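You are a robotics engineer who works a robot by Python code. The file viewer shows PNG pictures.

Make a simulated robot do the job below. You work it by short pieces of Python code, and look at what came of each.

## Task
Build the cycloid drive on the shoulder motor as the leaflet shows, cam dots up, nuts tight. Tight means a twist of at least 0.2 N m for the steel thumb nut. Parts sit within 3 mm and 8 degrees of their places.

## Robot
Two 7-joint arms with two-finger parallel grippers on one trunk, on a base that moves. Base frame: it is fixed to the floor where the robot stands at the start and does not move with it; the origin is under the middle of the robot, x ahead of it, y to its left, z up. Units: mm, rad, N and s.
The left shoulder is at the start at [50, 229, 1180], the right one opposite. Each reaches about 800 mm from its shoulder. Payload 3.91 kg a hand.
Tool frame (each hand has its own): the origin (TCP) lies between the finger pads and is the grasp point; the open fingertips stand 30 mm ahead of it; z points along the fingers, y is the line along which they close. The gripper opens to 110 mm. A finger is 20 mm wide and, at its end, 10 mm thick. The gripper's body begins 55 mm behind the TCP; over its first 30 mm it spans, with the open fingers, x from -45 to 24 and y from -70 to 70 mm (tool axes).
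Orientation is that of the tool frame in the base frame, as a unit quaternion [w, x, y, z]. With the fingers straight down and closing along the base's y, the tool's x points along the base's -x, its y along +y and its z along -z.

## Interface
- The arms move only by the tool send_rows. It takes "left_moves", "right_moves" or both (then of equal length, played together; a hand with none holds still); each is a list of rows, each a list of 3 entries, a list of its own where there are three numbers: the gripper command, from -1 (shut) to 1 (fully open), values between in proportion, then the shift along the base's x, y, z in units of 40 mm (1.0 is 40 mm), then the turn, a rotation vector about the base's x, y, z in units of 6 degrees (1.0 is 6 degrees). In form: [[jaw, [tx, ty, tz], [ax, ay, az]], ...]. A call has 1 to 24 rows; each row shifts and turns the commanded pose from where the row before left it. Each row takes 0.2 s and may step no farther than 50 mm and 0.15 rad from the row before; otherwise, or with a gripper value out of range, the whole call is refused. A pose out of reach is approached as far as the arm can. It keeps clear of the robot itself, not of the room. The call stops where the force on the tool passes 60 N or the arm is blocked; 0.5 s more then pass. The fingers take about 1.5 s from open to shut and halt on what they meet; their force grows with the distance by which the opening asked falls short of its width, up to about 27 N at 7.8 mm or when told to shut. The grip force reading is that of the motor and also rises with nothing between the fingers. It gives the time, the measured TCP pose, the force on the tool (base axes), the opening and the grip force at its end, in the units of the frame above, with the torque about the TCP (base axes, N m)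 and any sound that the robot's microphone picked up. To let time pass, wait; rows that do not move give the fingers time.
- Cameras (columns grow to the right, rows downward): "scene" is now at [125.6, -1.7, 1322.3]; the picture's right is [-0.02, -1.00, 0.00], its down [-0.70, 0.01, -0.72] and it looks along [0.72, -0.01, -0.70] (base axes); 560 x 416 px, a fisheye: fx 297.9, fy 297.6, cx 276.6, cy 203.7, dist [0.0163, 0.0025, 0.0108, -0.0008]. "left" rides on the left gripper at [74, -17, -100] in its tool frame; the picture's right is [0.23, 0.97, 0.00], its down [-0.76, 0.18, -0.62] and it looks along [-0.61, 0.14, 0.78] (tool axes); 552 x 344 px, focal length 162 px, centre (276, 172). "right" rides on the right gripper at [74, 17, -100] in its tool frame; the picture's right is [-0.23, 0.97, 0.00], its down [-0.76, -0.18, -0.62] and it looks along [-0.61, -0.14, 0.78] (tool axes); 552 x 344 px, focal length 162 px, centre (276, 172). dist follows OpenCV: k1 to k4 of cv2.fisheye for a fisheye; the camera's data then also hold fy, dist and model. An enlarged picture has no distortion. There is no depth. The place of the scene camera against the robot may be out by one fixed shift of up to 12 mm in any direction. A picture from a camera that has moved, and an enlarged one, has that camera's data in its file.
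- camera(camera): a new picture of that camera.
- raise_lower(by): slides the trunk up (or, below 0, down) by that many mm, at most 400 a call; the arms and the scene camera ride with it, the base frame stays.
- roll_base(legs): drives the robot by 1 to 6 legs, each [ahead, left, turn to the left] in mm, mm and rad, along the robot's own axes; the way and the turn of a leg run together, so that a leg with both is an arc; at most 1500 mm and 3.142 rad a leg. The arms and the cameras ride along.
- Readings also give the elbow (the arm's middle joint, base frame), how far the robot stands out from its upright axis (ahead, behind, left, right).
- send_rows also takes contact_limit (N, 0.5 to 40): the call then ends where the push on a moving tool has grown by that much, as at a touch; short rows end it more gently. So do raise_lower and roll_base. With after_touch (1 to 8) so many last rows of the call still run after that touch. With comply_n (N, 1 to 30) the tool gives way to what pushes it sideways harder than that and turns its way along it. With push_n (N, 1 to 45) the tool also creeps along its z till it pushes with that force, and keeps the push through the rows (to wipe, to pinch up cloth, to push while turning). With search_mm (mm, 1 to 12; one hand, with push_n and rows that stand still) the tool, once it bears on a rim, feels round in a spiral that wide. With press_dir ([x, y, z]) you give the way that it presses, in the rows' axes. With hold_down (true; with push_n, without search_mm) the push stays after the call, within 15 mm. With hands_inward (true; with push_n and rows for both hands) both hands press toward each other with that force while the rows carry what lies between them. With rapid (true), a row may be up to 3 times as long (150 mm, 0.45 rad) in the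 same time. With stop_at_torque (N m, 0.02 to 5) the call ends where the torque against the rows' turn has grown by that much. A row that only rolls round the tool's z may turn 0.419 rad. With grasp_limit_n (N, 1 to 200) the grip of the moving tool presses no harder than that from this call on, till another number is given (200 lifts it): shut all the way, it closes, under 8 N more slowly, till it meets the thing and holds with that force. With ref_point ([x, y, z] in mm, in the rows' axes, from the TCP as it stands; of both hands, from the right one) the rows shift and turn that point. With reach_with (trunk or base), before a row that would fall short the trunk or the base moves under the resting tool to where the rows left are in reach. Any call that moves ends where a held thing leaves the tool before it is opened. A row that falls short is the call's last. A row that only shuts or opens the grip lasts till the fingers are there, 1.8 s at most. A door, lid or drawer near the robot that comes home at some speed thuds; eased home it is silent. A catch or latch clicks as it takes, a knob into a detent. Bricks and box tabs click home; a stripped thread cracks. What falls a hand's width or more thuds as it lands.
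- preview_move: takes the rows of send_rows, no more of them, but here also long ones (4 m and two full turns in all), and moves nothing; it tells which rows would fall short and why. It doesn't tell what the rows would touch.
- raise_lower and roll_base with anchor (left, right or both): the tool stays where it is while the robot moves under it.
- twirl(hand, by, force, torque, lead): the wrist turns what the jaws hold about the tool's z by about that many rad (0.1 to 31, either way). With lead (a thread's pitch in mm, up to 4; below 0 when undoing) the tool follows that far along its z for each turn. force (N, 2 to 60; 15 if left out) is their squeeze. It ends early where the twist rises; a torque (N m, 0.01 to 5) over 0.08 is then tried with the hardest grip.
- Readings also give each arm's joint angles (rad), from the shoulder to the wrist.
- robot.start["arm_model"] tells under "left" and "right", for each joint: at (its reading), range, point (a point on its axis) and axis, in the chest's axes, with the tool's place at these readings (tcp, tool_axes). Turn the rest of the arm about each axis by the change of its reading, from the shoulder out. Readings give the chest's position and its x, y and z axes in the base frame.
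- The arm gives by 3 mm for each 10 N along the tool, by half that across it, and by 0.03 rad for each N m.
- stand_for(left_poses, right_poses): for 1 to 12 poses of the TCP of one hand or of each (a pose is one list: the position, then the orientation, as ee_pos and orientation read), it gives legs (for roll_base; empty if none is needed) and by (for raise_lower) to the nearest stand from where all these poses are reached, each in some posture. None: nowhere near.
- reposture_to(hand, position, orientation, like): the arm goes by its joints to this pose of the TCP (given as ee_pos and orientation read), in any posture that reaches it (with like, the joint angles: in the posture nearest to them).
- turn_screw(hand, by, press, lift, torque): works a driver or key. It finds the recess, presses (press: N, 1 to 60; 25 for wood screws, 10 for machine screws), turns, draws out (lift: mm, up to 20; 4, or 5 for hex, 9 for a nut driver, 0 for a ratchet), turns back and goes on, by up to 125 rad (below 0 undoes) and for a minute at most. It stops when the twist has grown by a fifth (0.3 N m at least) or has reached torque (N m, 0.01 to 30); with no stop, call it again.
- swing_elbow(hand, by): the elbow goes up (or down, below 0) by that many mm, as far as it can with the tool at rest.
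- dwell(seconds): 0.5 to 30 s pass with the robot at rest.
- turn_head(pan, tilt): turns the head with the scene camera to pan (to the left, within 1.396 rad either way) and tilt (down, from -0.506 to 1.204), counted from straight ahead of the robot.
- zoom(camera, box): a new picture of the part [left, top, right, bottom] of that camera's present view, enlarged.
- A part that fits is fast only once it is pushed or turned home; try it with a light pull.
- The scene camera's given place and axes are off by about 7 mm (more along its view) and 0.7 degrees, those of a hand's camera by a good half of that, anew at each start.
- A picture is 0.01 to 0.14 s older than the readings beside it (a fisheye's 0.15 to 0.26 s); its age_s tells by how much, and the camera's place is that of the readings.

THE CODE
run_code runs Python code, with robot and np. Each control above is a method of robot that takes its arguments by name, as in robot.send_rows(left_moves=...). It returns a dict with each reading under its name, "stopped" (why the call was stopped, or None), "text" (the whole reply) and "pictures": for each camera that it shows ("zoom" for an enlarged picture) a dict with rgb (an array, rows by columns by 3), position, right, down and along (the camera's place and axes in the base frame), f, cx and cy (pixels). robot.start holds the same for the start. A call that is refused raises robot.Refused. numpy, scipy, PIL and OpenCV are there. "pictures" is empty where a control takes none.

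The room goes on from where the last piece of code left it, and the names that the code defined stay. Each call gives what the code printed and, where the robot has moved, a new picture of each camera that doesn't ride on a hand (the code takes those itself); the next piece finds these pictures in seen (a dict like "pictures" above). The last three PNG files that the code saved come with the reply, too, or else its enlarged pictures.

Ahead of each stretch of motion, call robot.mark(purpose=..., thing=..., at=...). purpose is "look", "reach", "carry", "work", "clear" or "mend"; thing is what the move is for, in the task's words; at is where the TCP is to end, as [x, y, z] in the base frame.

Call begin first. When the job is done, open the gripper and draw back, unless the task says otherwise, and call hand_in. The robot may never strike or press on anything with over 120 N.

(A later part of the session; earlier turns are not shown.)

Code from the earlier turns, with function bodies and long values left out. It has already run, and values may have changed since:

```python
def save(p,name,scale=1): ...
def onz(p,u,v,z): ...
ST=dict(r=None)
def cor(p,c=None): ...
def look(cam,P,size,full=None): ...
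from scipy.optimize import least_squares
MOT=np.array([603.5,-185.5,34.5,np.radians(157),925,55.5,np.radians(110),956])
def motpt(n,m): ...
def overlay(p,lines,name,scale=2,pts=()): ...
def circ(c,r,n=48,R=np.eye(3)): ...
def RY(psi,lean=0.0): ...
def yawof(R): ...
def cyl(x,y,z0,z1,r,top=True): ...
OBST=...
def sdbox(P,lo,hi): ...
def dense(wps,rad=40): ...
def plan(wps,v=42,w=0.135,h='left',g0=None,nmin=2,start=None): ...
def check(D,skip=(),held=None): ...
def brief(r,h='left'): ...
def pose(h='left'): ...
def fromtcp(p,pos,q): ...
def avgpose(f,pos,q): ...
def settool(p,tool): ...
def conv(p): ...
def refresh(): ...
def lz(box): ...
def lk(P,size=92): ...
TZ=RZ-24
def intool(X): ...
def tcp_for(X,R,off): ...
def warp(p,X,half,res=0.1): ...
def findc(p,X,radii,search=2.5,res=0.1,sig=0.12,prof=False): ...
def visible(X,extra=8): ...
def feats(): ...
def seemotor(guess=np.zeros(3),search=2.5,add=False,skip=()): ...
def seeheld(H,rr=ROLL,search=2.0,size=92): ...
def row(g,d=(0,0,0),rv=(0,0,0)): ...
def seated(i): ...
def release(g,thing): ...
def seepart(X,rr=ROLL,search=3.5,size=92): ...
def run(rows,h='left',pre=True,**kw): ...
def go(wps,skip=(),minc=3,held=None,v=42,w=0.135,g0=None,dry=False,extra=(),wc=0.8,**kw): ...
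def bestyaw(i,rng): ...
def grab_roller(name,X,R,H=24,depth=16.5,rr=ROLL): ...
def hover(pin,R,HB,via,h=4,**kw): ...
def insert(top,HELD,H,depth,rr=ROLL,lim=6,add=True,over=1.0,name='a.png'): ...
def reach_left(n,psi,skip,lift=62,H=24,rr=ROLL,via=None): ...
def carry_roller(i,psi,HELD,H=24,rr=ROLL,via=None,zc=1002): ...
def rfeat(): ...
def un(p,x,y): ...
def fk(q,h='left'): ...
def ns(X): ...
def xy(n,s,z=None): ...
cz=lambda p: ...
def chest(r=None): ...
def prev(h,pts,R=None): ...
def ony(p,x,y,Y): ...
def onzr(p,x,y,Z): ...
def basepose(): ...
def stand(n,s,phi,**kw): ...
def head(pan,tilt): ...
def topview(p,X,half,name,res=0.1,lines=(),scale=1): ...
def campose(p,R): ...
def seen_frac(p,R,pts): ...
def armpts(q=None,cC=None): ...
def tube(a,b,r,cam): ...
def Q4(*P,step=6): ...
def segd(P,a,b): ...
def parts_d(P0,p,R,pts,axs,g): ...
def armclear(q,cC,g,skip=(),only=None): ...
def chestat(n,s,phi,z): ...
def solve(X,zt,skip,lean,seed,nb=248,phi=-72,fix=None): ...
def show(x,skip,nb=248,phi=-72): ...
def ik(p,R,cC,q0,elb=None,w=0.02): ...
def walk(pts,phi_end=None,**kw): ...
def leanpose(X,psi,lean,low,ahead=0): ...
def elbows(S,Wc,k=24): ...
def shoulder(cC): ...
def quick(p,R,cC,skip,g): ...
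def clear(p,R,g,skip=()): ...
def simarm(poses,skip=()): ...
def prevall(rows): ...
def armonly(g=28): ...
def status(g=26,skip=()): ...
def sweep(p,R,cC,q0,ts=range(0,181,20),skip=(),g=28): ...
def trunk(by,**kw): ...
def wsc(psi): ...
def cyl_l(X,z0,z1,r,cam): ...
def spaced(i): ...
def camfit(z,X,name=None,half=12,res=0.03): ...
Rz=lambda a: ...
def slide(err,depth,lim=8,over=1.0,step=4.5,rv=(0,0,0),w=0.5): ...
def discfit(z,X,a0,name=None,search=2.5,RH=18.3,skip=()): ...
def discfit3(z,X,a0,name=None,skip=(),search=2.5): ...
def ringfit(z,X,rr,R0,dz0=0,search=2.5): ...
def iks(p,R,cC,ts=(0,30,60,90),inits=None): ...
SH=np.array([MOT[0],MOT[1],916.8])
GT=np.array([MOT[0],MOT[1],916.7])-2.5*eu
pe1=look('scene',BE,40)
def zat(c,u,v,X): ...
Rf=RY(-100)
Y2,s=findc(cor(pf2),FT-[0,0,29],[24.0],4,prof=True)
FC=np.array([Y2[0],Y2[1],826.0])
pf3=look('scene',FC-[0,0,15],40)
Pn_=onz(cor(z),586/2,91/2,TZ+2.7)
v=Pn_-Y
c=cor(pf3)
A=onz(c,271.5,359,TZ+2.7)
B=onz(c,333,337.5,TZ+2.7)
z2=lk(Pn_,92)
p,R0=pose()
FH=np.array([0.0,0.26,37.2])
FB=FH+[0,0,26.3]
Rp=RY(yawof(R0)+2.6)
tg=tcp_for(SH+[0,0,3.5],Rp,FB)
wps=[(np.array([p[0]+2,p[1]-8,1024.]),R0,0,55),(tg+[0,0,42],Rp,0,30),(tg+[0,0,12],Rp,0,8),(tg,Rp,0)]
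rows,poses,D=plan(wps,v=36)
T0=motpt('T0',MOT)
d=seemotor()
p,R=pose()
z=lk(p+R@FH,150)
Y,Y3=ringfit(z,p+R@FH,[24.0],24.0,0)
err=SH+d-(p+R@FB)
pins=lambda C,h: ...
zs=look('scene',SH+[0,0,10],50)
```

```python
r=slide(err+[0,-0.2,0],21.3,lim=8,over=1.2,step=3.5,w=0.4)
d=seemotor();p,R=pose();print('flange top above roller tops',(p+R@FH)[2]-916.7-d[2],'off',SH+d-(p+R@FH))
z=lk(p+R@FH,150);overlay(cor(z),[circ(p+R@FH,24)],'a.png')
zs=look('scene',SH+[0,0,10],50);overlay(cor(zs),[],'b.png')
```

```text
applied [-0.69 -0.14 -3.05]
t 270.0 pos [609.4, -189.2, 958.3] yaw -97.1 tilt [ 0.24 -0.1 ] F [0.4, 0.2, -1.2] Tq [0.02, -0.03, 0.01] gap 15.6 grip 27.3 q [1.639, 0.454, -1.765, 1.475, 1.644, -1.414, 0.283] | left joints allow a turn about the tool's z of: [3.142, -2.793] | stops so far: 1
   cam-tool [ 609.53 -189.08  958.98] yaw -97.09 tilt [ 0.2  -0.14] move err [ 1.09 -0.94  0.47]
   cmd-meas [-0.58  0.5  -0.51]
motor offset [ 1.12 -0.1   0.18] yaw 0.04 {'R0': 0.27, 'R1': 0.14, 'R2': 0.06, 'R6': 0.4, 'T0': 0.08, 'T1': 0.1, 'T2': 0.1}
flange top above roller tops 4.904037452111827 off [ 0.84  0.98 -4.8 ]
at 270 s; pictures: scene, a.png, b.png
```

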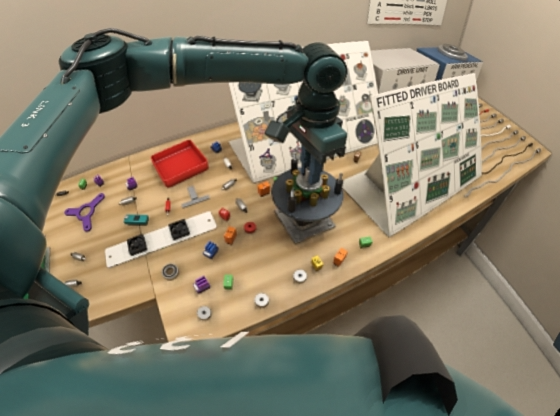

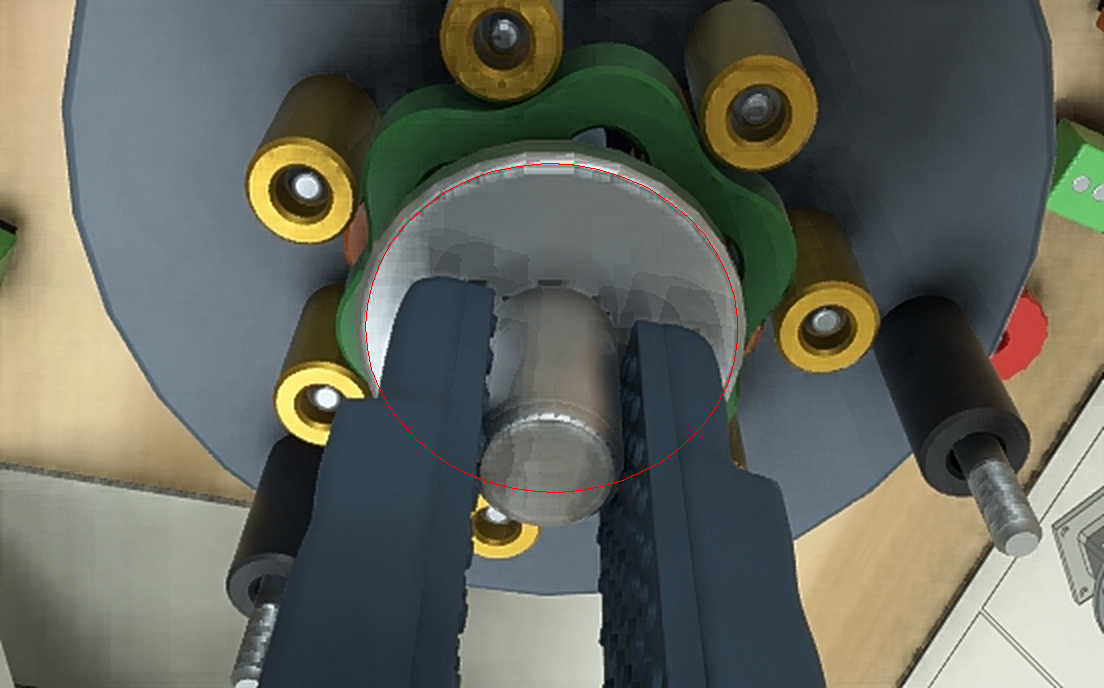

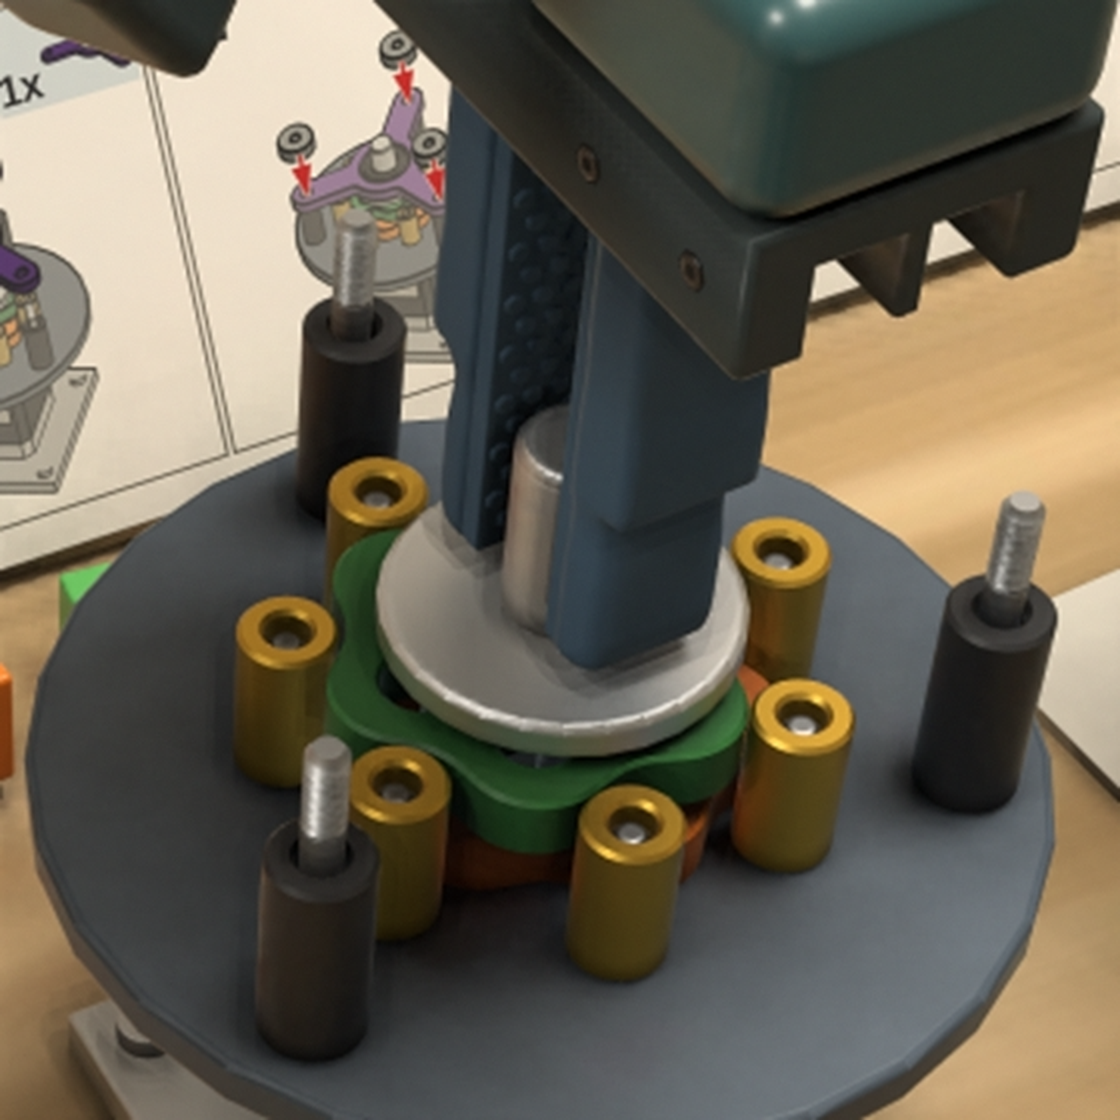

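```python
r=run([row(-1,[1.0,0.5,-1.5])],contact_limit=5)
d=seemotor();p,R=pose();print('flange top above roller tops',(p+R@FH)[2]-916.7-d[2],'off',SH+d-(p+R@FH))
release(27,'output flange')
d=seemotor();X=np.r_[(SH+d)[:2],921.0+d[2]];z=lk(X,130);Y,Y3=ringfit(z,X,[24.0],24.0,0);print(Y-X,Y3-X)
overlay(cor(z),[circ(Y,24)],'a.png')
c=cor(pe1);BEc=onz(c,300,266,TZ+9);print(BEc);overlay(c,[circ(BEc,17.5),circ(BEc,8.5),circ(BEc-[0,0,9],17.5)],'b.png')
```

```text
t 270.5 pos [608.6, -188.5, 956.7] yaw -97.1 tilt [ 0.24 -0.1 ] F [-1.1, 0.4, -0.6] Tq [0.0, -0.02, 0.03] gap 15.6 grip 26.5 q [1.635, 0.457, -1.765, 1.473, 1.642, -1.41, 0.278] | left joints allow a turn about the tool's z of: [3.142, -2.793] | stops so far: 1
   cam-tool [ 609.7  -188.13  957.74] yaw -97.08 tilt [ 0.23 -0.14] move err [-0.83  0.45  0.26]
   cmd-meas [ 0.18  0.04 -0.54]
motor offset [-0.29  0.51  0.3 ] yaw 0.02 {'R0': 0.21, 'R1': 0.14, 'R2': 0.04, 'R6': 0.4, 'T0': 0.09, 'T1': 0.12}
flange top above roller tops 3.536151661190649 off [-0.76  0.64 -3.44]
t 271.1 pos [608.7, -188.5, 956.7] yaw -97.1 tilt [ 0.15 -0.17] F [-2.0, -0.9, -0.1] Tq [-0.03, 0.01, -0.02] gap 26.8 grip 0.1 q [1.635, 0.457, -1.765, 1.473, 1.642, -1.41, 0.278] | left_mean force: [-0.33, 0.09, -0.26] | left joints allow a turn about the tool's z of: [3.142, -2.793] | stops so far: 1
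   cam-tool [ 609.79 -188.14  957.74] yaw -97.08 tilt [ 0.18 -0.18] move err [ 0.09 -0.01  0.  ]
   cmd-meas [ 0.06  0.03 -0.38]
motor offset [-0.34  0.51  0.4 ] yaw 0.08 {'R0': 0.24, 'R1': 0.09, 'R2': 0.04, 'R3': 0.22, 'R5': 0.08, 'T0': 0.15, 'T1': 0.1}
ring [ 610.54 -186.62  921.4 ] score 0.20 dz by size 2.77 [0.19 0.2  0.2  0.2  0.2  0.2  0.2  0.2  0.21 0.21 0.22 0.23 0.25]
[1.24 1.   0.  ] [1.1  2.57 2.77]
[653.38 114.16 808.68]
at 271 s; pictures: scene, a.png, b.png
```

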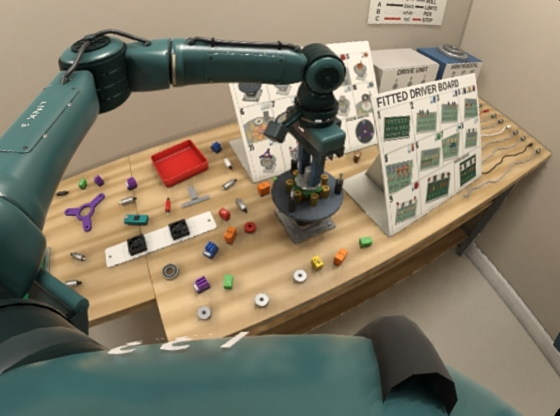

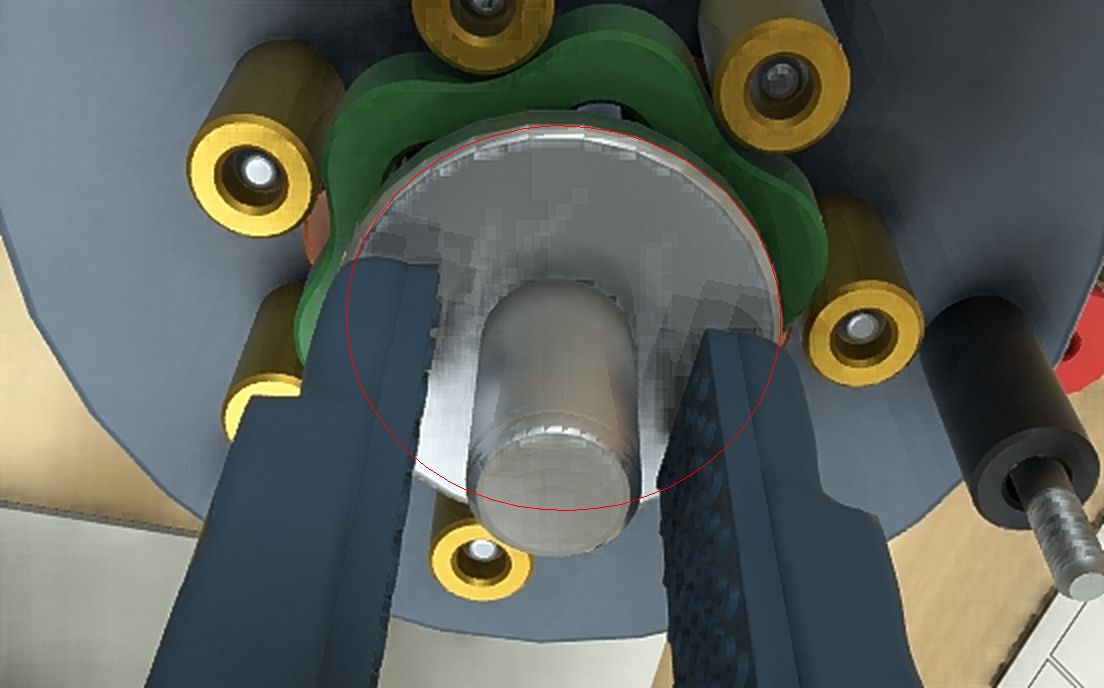

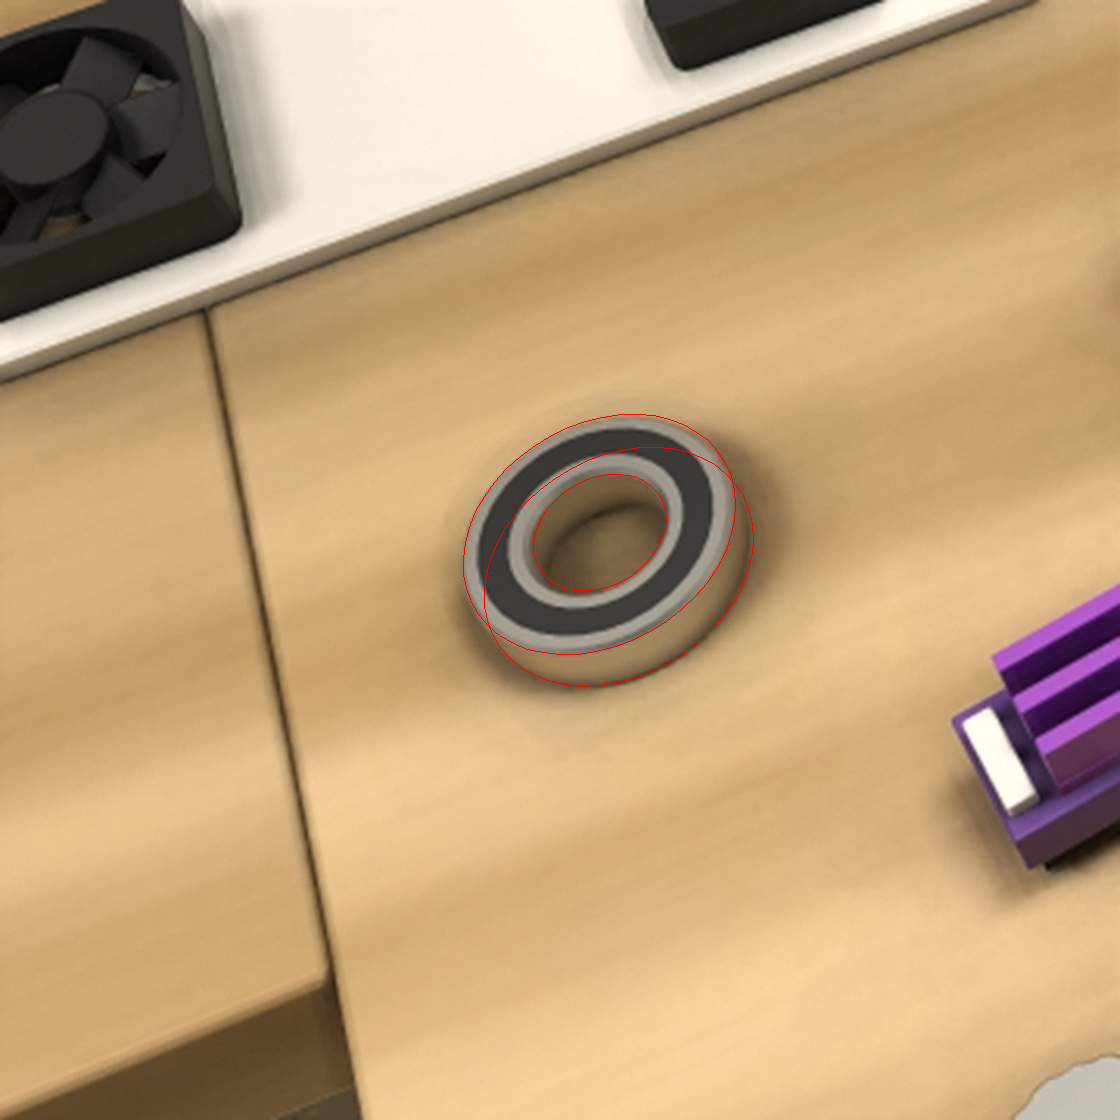

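```python
print('plate edge',[ns(onz(c,u/2,v/2,TZ+2)) for u,v in((210,305),(600,160),(1030,0))],'drv',ns(onz(c,955/2,720/2,TZ+10)),'bearing',ns(BEc))
OBST['flange']=cyl(MOT[0],MOT[1],917,920.5,25);OBST['stub']=cyl(MOT[0],MOT[1],920,949.5,8.5)
BE=np.array([653.8,114.0,809.7]);p,R0=pose();Rb=RY(-80);hv=BE+[0,0,46]
wps=[(p+[0,0,42],R0,27,20),(np.array([645,20,985.]),RY(-88),42,70),(hv+[0,-2,30],Rb,50,22),(hv,Rb,50)]
robot.mark(purpose='reach',thing='bearing',at=[float(x) for x in BE+[0,0,22]])
go(wps,g0=27,skip=('stub',),v=38)
pe2=lk(BE,100);Y,s=findc(cor(pe2),BE,[15.3,11.0],4,prof=True);print(Y,s)
topview(pe2,Y,24,'a.png',res=0.05);save(ST['f'],'b.png')
```

```text
plate edge [array([687.8 , 266.84, 801.68]), array([688.38, 212.78, 801.68]), array([689.07, 149.72, 801.68])] drv [577.42 187.96 809.68] bearing [624.42 223.7  808.68]
13 rows; clear [(6.8, 'flange', 'tip', (610.0, -188.0, 957.0)), (10.6, 'gdisc', 'tip', (610.0, -188.0, 957.0)), (11.5, 'bcam', 'tip', (610.0, -188.0, 957.0)), (15.8, 'roll0', 'tip', (610.0, -188.0, 962.0))]
t 274.9 pos [652.6, 111.8, 854.6] yaw -80.0 tilt [-0.24 -0.1 ] F [0.9, 0.1, 0.0] Tq [0.03, 0.01, 0.02] gap 50.0 grip 0.1 q [1.445, 1.412, -1.974, 2.295, 1.19, -1.196, 0.531] | left joints allow a turn about the tool's z of: [3.491, -2.443] | stops so far: 1
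   cam-tool [652.37 112.24 855.46] yaw -80.03 tilt [-0.23 -0.1 ] move err [-1.38 -1.74 -0.55]
   cmd-meas [1.01 1.24 0.12]
  peaks [(8.45, 0.22), (8.9, 0.18), (9.45, 0.49), (11.25, 0.5), (15.15, 0.5)]
[653.14 113.58 809.7 ] 0.39783169910207916
at 275 s; pictures: scene, a.png, b.png
```

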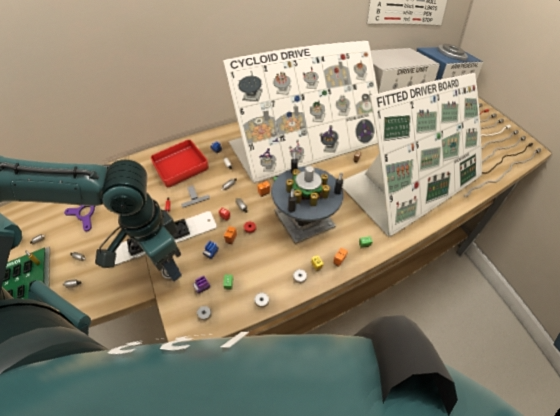

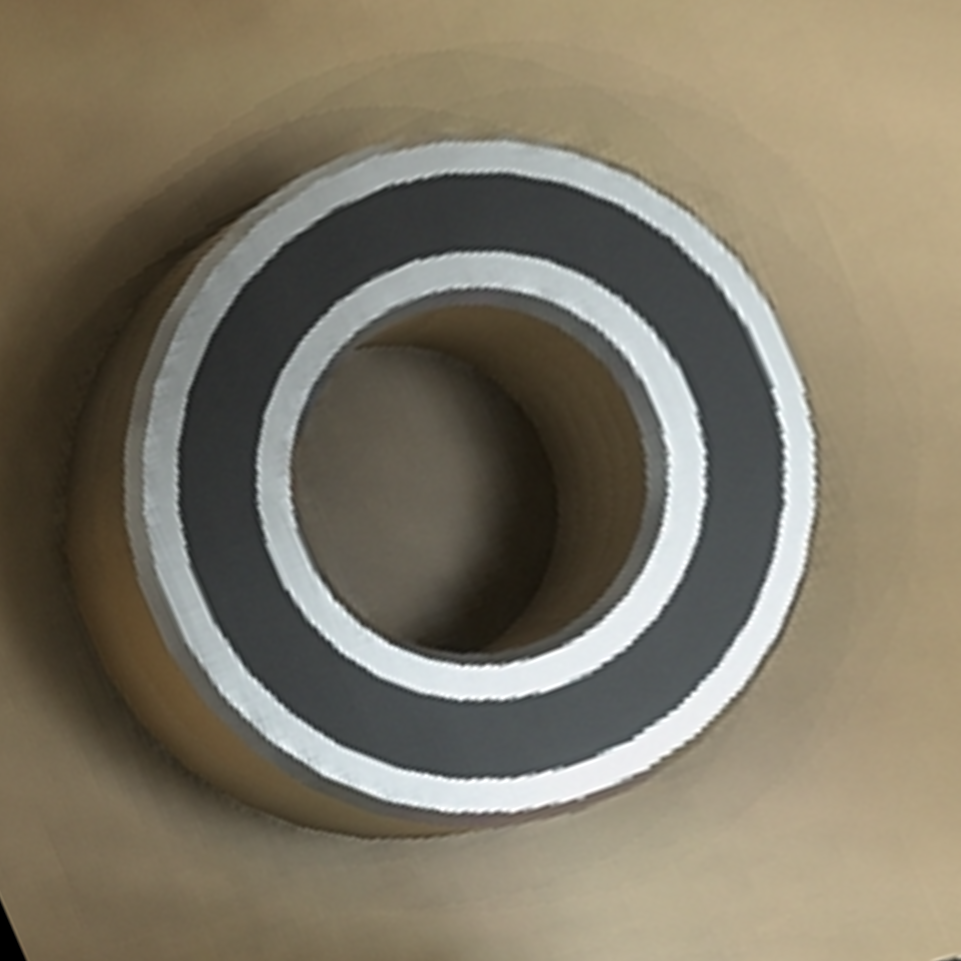

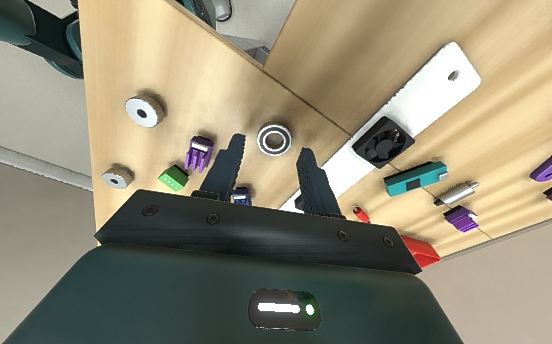

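```python
BR=[15.15,11.25,9.45]
Y,Y3=ringfit(pe2,Y,BR,15.15,0);pn0=lk(np.array([538.8,95.9,813.8]),92)
go([(Y+[0,0,22.5],Rb,44)],v=14,extra=[row(-1)],wc=0.5,g0=50)
ST['held']=([-18,-18,21],[18,18,33])
z=lk(Y,100);Y,Y3=ringfit(z,Y,BR,15.15,0);print(intool(Y),intool(Y3));BH=intool((Y+Y3)/2)
overlay(cor(z),[circ(Y,15.15),circ(Y,9.45)],'a.png')
topview(pn0,np.array([538.8,95.9,813.8]),20,'b.png',res=0.05)
```

```text
ring [653.34 113.58 809.7 ] score 0.68 dz by size -0.08 [0.35 0.4  0.43 0.52 0.62 0.69 0.71 0.68 0.61 0.5  0.4  0.36 0.33]
4 rows; clear [(64.9, 'N0', 'fing', (653.0, 114.0, 834.0))]
t 276.5 pos [655.3, 114.6, 831.7] yaw -79.9 tilt [-0.09  0.07] F [-0.2, 0.3, -0.6] Tq [0.03, 0.0, 0.0] gap 34.1 grip 26.8 q [1.477, 1.375, -2.087, 2.253, 1.143, -1.126, 0.553] | left joints allow a turn about the tool's z of: [3.491, -2.443] | stops so far: 1
   cam-tool [655.32 114.43 832.49] yaw -79.98 tilt [-0.1  0.1] move err [2.49 1.47 0.35]
   cmd-meas [-1.04 -0.16 -0.16]
ring [655.38 113.82 809.7 ] score 0.62 dz by size 0.54 [0.29 0.32 0.34 0.39 0.43 0.54 0.66 0.7  0.68 0.59 0.45 0.38 0.34]
[-0.66 -0.02 22.79] [-0.31 -0.08 22.25]
at 277 s; pictures: scene, a.png, b.png
```

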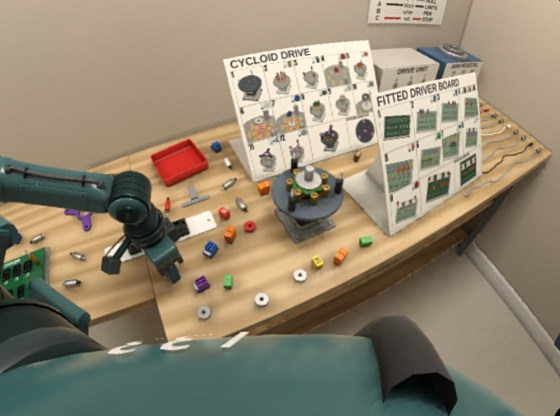

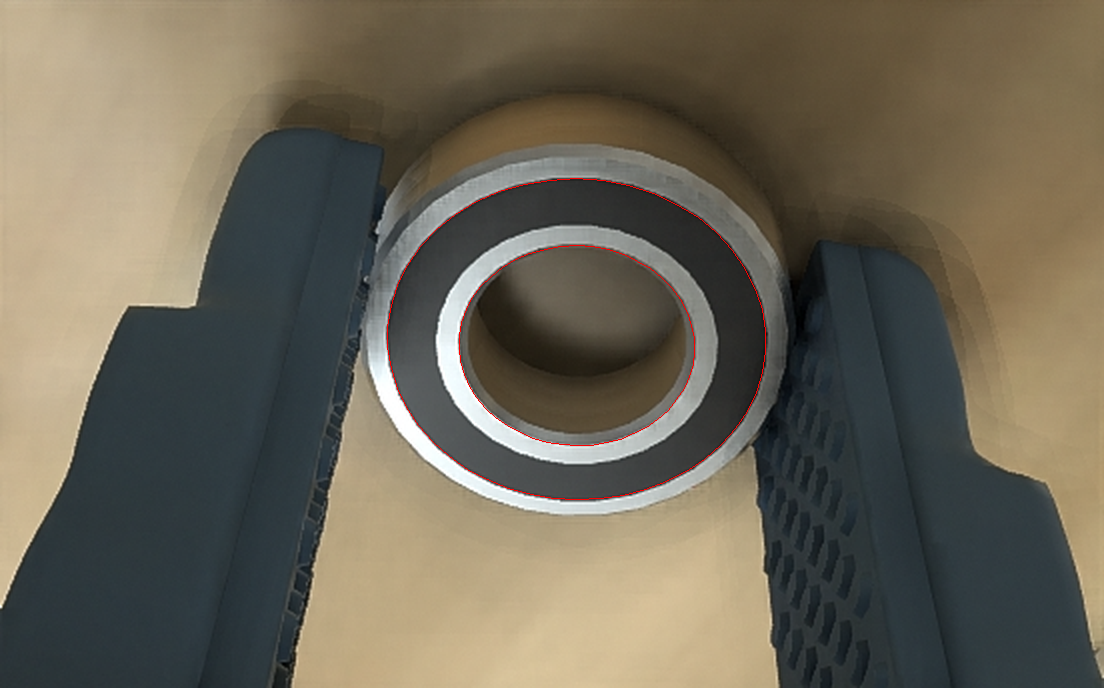

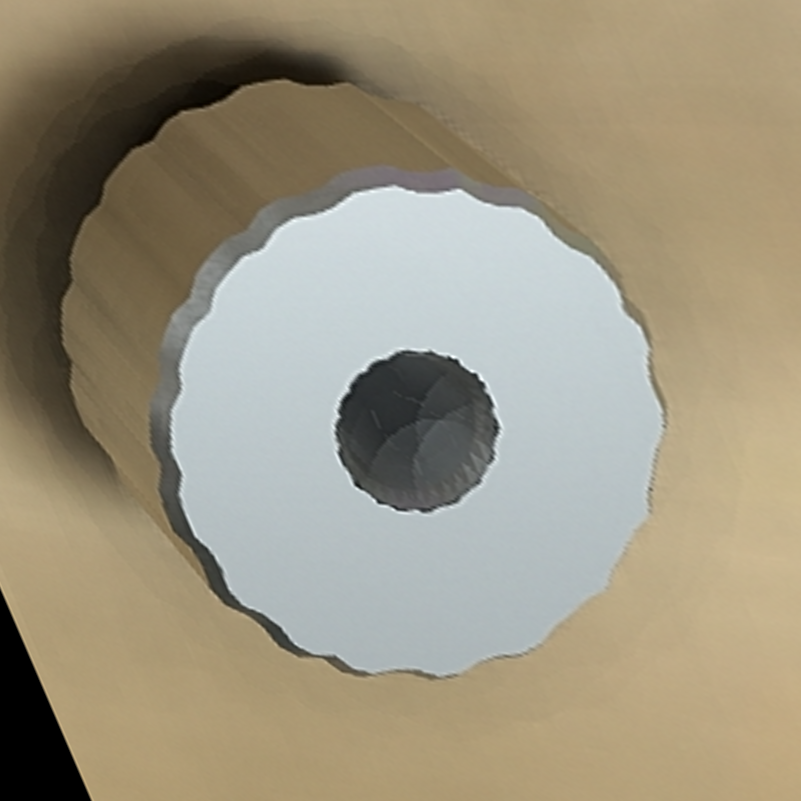

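```python
p,R0=pose();BB=BH+[0,0,10];STB=np.array([MOT[0]+0.5,MOT[1]-0.4,949.3])
Rp=RY(-88);tg=tcp_for(STB+[0,0,5],Rp,BB);print(tg,clear(tg-[0,0,34],Rp,41,('stub','flange')))
wps=[(p+[0,-4,50],R0,0,32),(np.array([645,10,1000.]),RY(-84),0,70),(tg+[0,4,24],Rp,0,18),(tg,Rp,0)]
robot.mark(purpose='carry',thing='bearing',at=[float(x) for x in tg-[0,0,34]])
go(wps,held=34,v=36)
d=seemotor();p,R=pose()
z=lk(p+R@BH+[0,0,-10],110);Y,Y3=ringfit(z,p+R@BH,BR,15.15,0);print(intool(Y),intool(Y3));print('err to motor axis',np.r_[(SH+d)[:2],949.3+d[2]]-(Y-[0,0,10]))
X=np.r_[(SH+d)[:2],949.3+d[2]]
overlay(cor(z),[circ(Y,9.45),(circ(X,7.5),(0,255,0)),(circ(X-[0,0,29],8.5),(0,255,0)),(circ(X-[0,0,29],24),(0,255,0))],'a.png')
zs=look('scene',X,50);overlay(cor(zs),[],'b.png')
```

```text
[ 610.17 -188.04  986.82] [(6.1, 'gdisc', 'tip'), (6.1, 'roll0', 'tip'), (6.1, 'roll3', 'tip')]
13 rows; clear [(10.9, 'stub', 'tip', (610.0, -188.0, 987.0)), (30.2, 'T1', 'tip', (610.0, -188.0, 987.0)), (32.8, 'T0', 'tip', (621.0, -122.0, 1007.0)), (35.8, 'T2', 'tip', (610.0, -188.0, 987.0))]
t 279.6 pos [608.3, -188.3, 985.5] yaw -87.9 tilt [ 0.   -0.16] F [0.3, 0.7, 0.2] Tq [0.01, 0.03, -0.04] gap 33.9 grip 27.0 q [1.695, 0.461, -1.744, 1.478, 1.691, -1.461, 0.435] | left joints allow a turn about the tool's z of: [3.316, -2.618] | stops so far: 1
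   cam-tool [ 608.45 -188.95  986.58] yaw -87.93 tilt [ 0.02 -0.18] move err [-2.55 -1.03 -0.37]
   cmd-meas [1.06 0.61 0.14]
motor offset [-1.1  -0.04  0.25] yaw -0.04 {'R0': 0.15, 'R1': 0.12, 'R2': 0.05, 'R3': 0.16, 'T0': 0.16, 'T1': 0.21}
ring [ 608.42 -189.5   964.07] score 0.56 dz by size 0.46 [0.28 0.32 0.34 0.4  0.45 0.57 0.66 0.68 0.64 0.54 0.44 0.39 0.35]
[-0.48 -0.05 22.52] [-0.19 -0.11 22.05]
err to motor axis [ 0.12  1.34 -4.52]
at 280 s; pictures: scene, a.png, b.png
```

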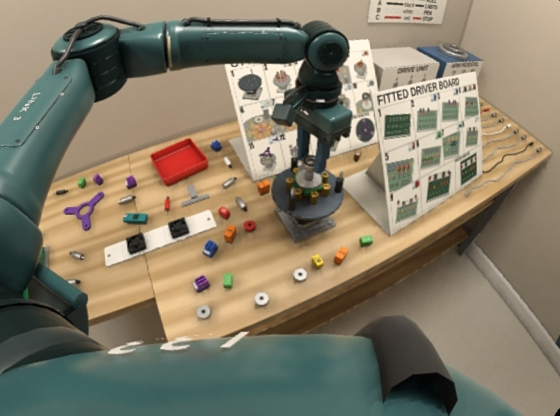

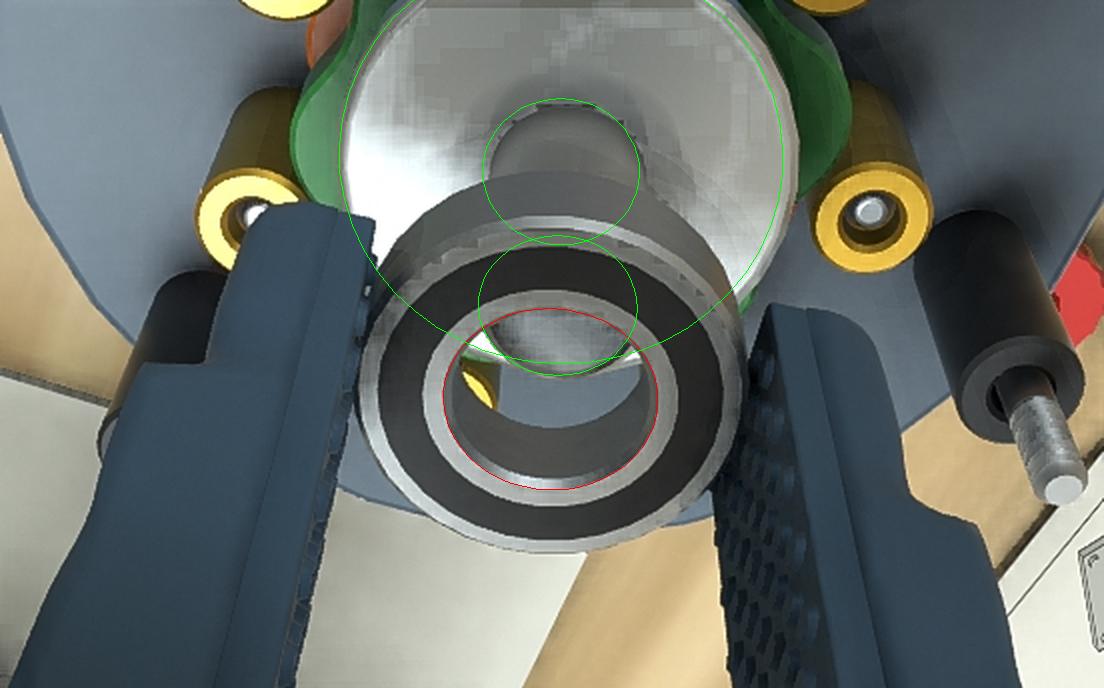

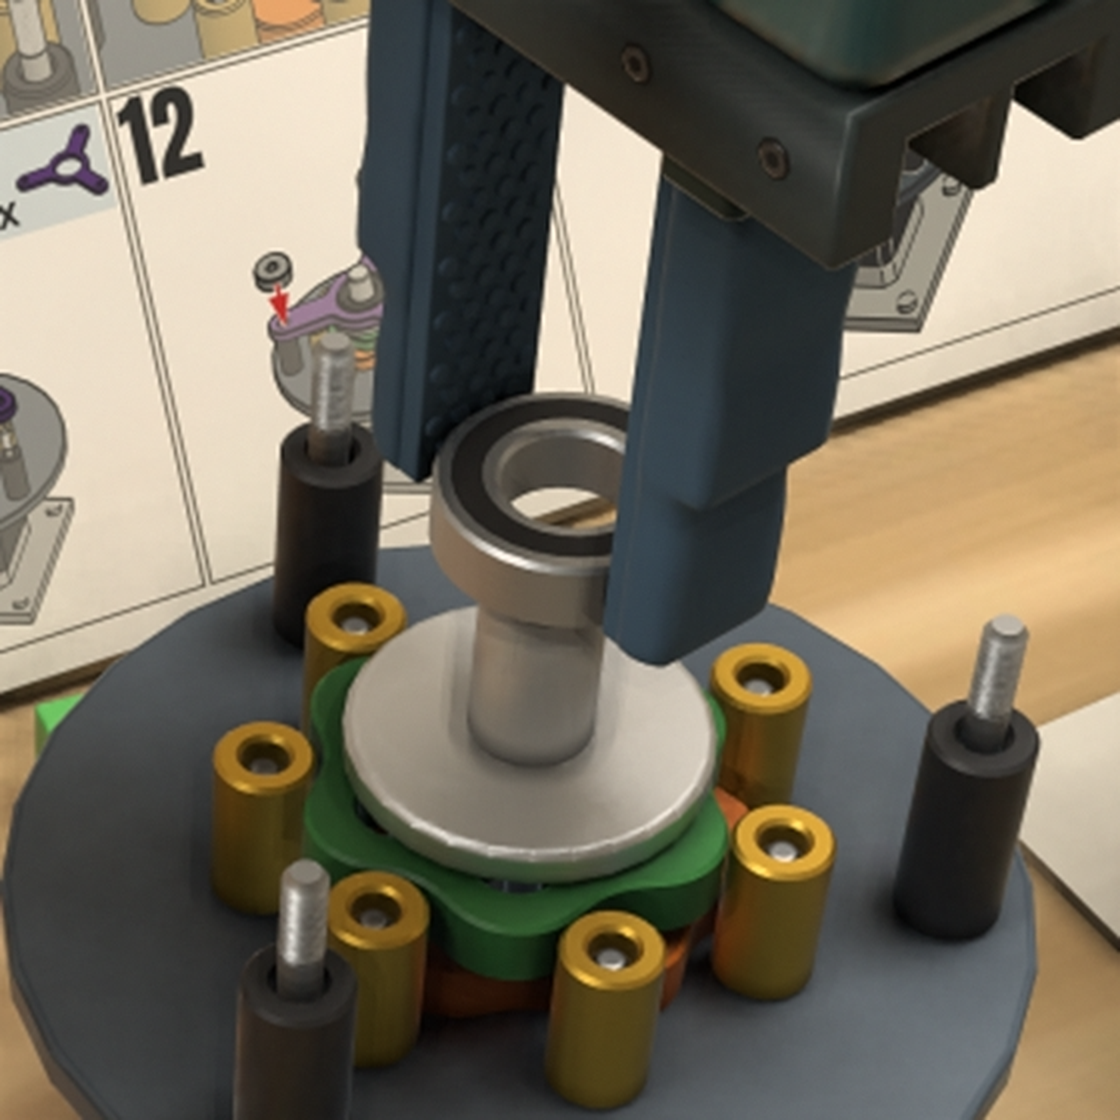

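```python
err=np.r_[(SH+d)[:2],949.3+d[2]]-(Y-[0,0,10])+[0.5,-0.4,0]
r=slide(err,29.0,lim=10,over=1.0,step=4.2,w=0.4)
d=seemotor();p,R=pose()
z=lk(p+R@BH,110);Y,Y3=ringfit(z,p+R@BH,BR,15.15,0);print(intool(Y),'top above rollers',Y[2]-916.7-d[2],'off',(SH+d-Y)[:2])
overlay(cor(z),[circ(Y,9.45)],'a.png')
zs=look('scene',SH+[0,0,15],50);overlay(cor(zs),[],'b.png')
```

```text
applied [ 0.19  0.7  -4.58]
t 281.8 pos [610.0, -186.9, 954.3] yaw -87.9 tilt [ 0.09 -0.24] F [0.2, 0.3, 4.0] Tq [0.04, -0.03, 0.01] gap 33.9 grip 26.8 q [1.644, 0.459, -1.778, 1.478, 1.651, -1.4, 0.44] | left joints allow a turn about the tool's z of: [3.316, -2.618] | stops so far: 1
   cam-tool [ 609.75 -187.66  954.44] yaw -87.87 tilt [ 0.13 -0.21] move err [1.11 0.6  2.44]
   cmd-meas [-0.05  0.02 -2.29]
motor offset [-0.61 -0.28  0.24] yaw 0.03 {'R0': 0.28, 'R1': 0.11, 'R2': 0.04, 'R5': 0.05, 'T0': 0.11, 'T1': 0.04}
ring [ 609.77 -188.18  931.93] score 0.43 dz by size 0.37 [0.29 0.32 0.34 0.36 0.41 0.47 0.52 0.54 0.5  0.43 0.36 0.33 0.32]
[-0.44 -0.05 22.52] top above rollers 14.988562485839386 off [-0.74 -0.22]
at 282 s; pictures: scene, a.png, b.png
```

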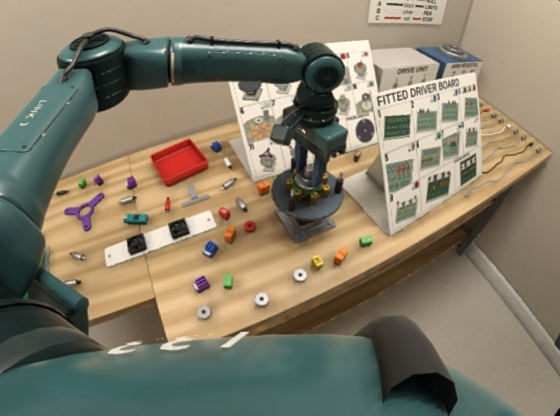

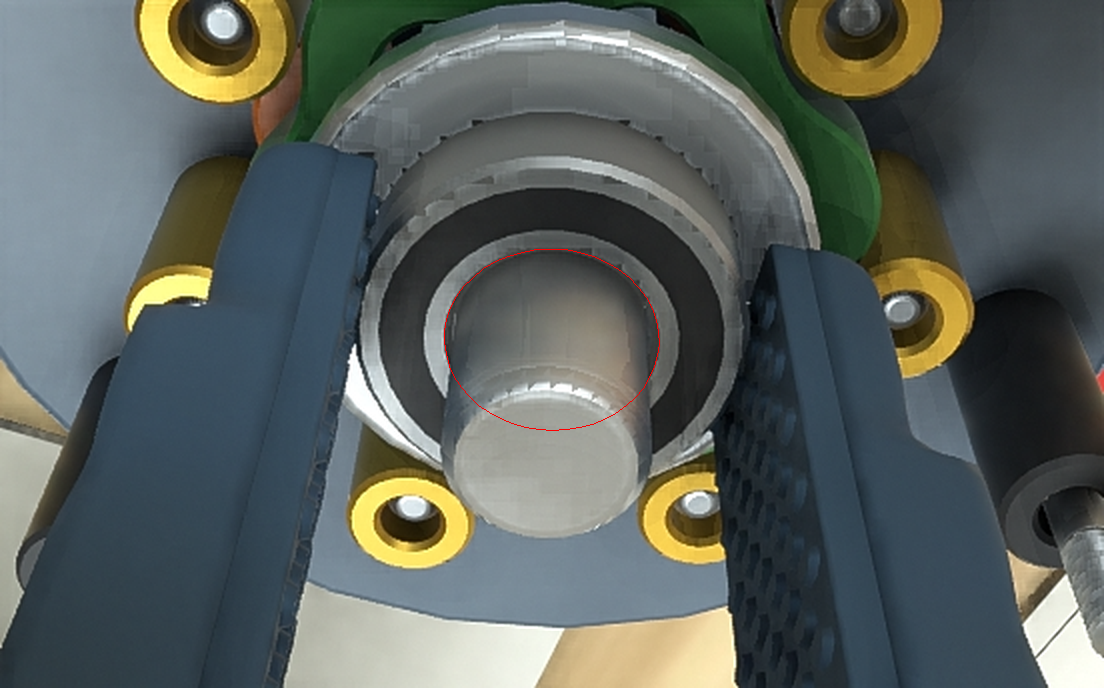

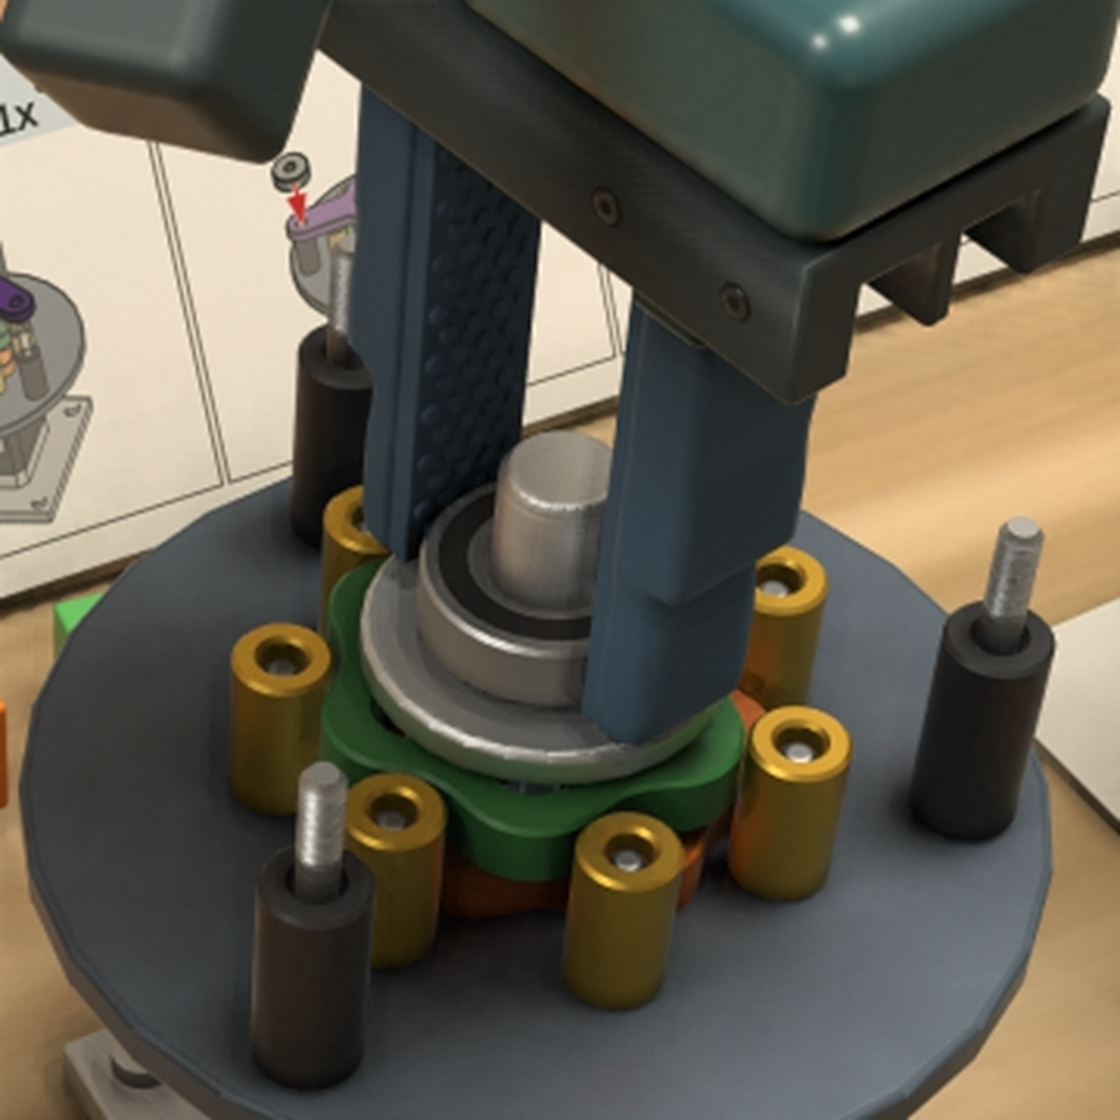

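```python
release(42,'bearing');OBST['bearing']=cyl(MOT[0],MOT[1],921.7,931.7,17.5)
SP=np.array([946,254,806.]);ps1=look('scene',SP,80)
topview(ps1,SP,90,'a.png',res=0.2);save(ps1,'b.png')
```

```text
t 282.8 pos [609.9, -187.0, 954.3] yaw -87.9 tilt [ 0.   -0.16] F [-0.5, 0.1, 0.3] Tq [0.02, -0.01, 0.0] gap 41.5 grip 0.1 q [1.642, 0.459, -1.777, 1.478, 1.651, -1.401, 0.44] | left_mean force: [0.17, -0.2, 0.16] | left joints allow a turn about the tool's z of: [3.316, -2.618] | stops so far: 1
   cam-tool [ 609.63 -187.72  954.46] yaw -87.88 tilt [ 0.08 -0.15] move err [-0.12 -0.06  0.02]
   cmd-meas [ 0.05  0.06 -1.62]
at 283 s; pictures: scene, a.png, b.png
```

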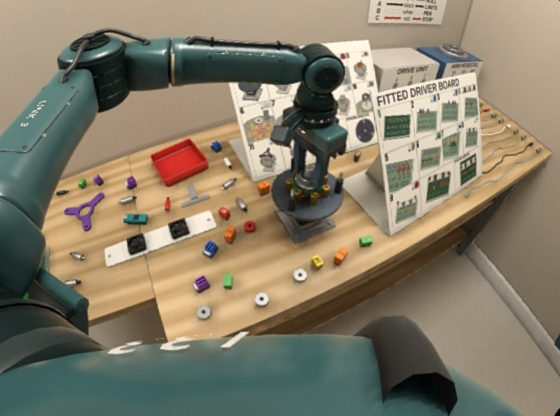

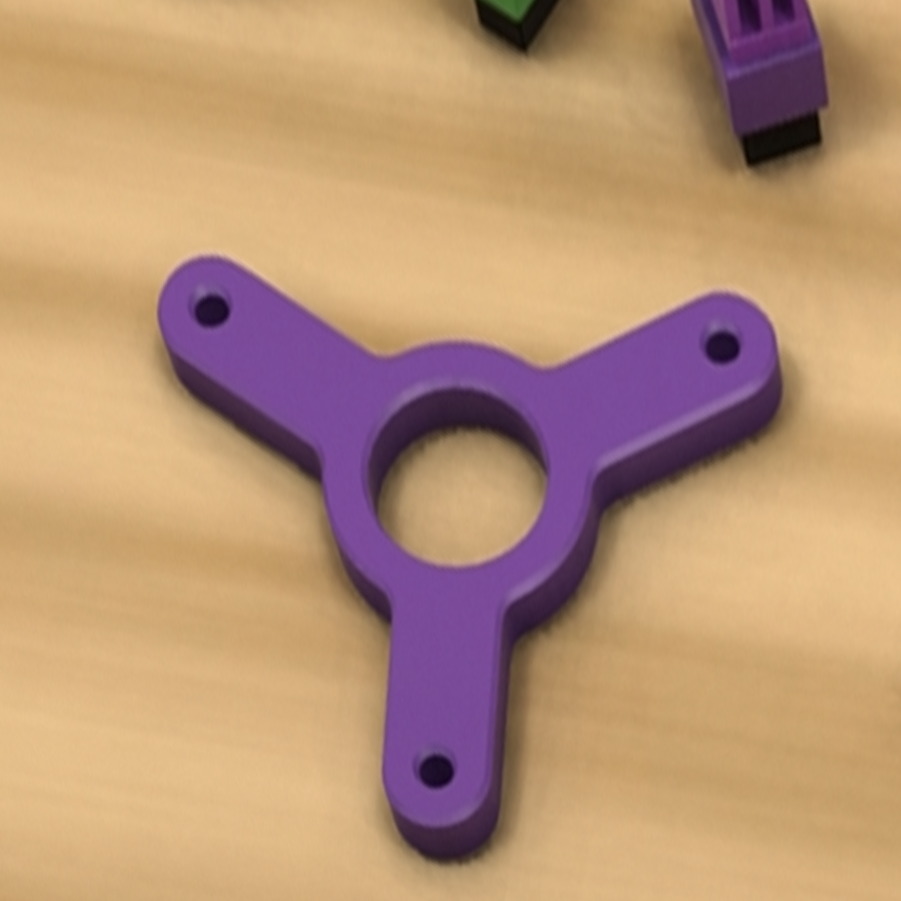

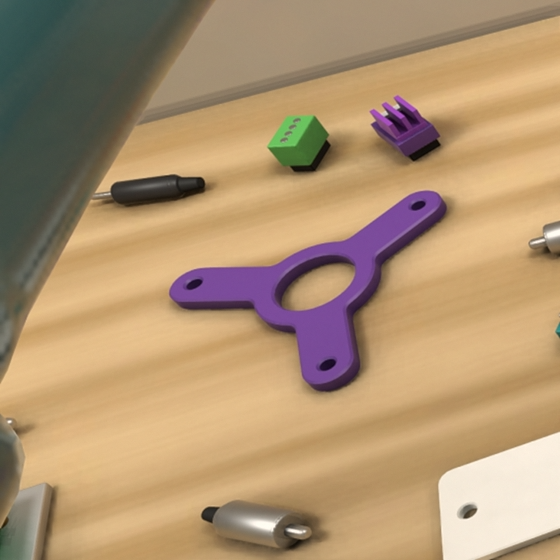

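```python
SPc=np.array([941.6,252.9,806.7]);sa=-64.2
U=lambda a:np.array([np.cos(np.radians(a)),np.sin(np.radians(a)),0])
p,R0=pose();Rs=RY(sa);gp=SPc+37*U(sa);hv=gp+[0,0,50]
wps=[(p+[0,0,42],R0,42,20),(np.array([790,30,985.]),RY(-76),40,80),(hv+[-6,-6,32],Rs,38,22),(hv,Rs,38)]
robot.mark(purpose='reach',thing='spider',at=[float(x) for x in gp+[0,0,25]])
go(wps,g0=42,skip=('stub','bearing'),v=40,minc=2)
def spiderfit(X,a0,name=None,RH=59.0,skip=()):
    "X: guess of the top centre. Fits bore and stud holes, each in its own zoom"
    z=lk(X,92);O,s=findc(cor(z),X,[19.0,(18.0,-1.0)],3.5,prof=name is not None);P=[];ks=[]
    for k in range(3):
        if k in skip: continue
        G=O+RH*U(a0+120*k);zz=lk(G,92);Y,s_=findc(cor(zz),G,[4.3,(3.3,-1.0)],2.2,prof=name is not None);print('   hole',k,Y,'%.2f'%s_)
        if s_>0.14: P.append(Y);ks.append(k)
    P=np.array(P);ks=np.array(ks)
    def res(v): t=np.radians(v[2]+120*ks);return np.r_[(P[:,:2]-v[:2]-v[3]*np.c_[np.cos(t),np.sin(t)]).ravel(),O[:2]-v[:2]]
    v=least_squares(res,[O[0],O[1],a0,RH]).x;C=np.array([v[0],v[1],X[2]]);o=cor(z)['position'];C3=o+(C-o)*RH/v[3]
    print('spider',C,'angle %.2f'%v[2],'RH %.2f'%v[3],'res',np.round(np.abs(res(v)).max(),2),'by size',C3)
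    if name: overlay(cor(ST['f']),[circ(C,19)]+[circ(C+v[3]*U(v[2]+120*k),4.3) for k in range(3)],name)
    return C3,v[2]
SC,sa2=spiderfit(SPc,sa,'a.png')
```

```text
17 rows; clear [(2.6, 'flange', 'tip', (610.0, -188.0, 953.0)), (6.4, 'gdisc', 'tip', (610.0, -188.0, 953.0)), (6.4, 'roll0', 'tip', (610.0, -188.0, 953.0)), (24.1, 'T1', 'tip', (610.0, -188.0, 972.0))]
t 286.7 pos [957.3, 220.3, 852.6] yaw -64.6 tilt [-0.04  0.16] F [-0.5, 0.4, -0.7] Tq [0.02, 0.02, 0.0] gap 39.6 grip 0.1 q [1.506, 1.415, -1.967, 1.173, 1.747, -1.148, -0.438] | left joints allow a turn about the tool's z of: [2.443, -3.316] | stops so far: 1
   cam-tool [957.92 219.8  853.79] yaw -64.67 tilt [-0.07  0.19] move err [ 0.26  0.25 -4.2 ]
   cmd-meas [-0.14 -0.14  1.81]
  peaks [(15.5, 0.22), (17.0, 0.16), (17.85, 0.28), (19.05, 0.33)]
  peaks [(1.45, 0.11), (2.7, 0.22), (4.4, 0.3)]
   hole 0 [967.54 198.52 806.7 ] 0.31
  peaks [(2.9, 0.23), (3.5, 0.11), (4.35, 0.24), (4.65, 0.22)]
   hole 1 [974.82 301.72 806.7 ] 0.27
  peaks [(1.3, 0.16), (1.65, 0.12), (3.05, 0.22), (3.8, 0.18), (4.35, 0.28), (4.6, 0.24)]
   hole 2 [881.9  256.08 806.7 ] 0.27
spider [941.4  252.15 806.7 ] angle -63.93 RH 59.69 res 0.15 by size [941.06 252.49 808.39]
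at 287 s; pictures: scene, a.png
```

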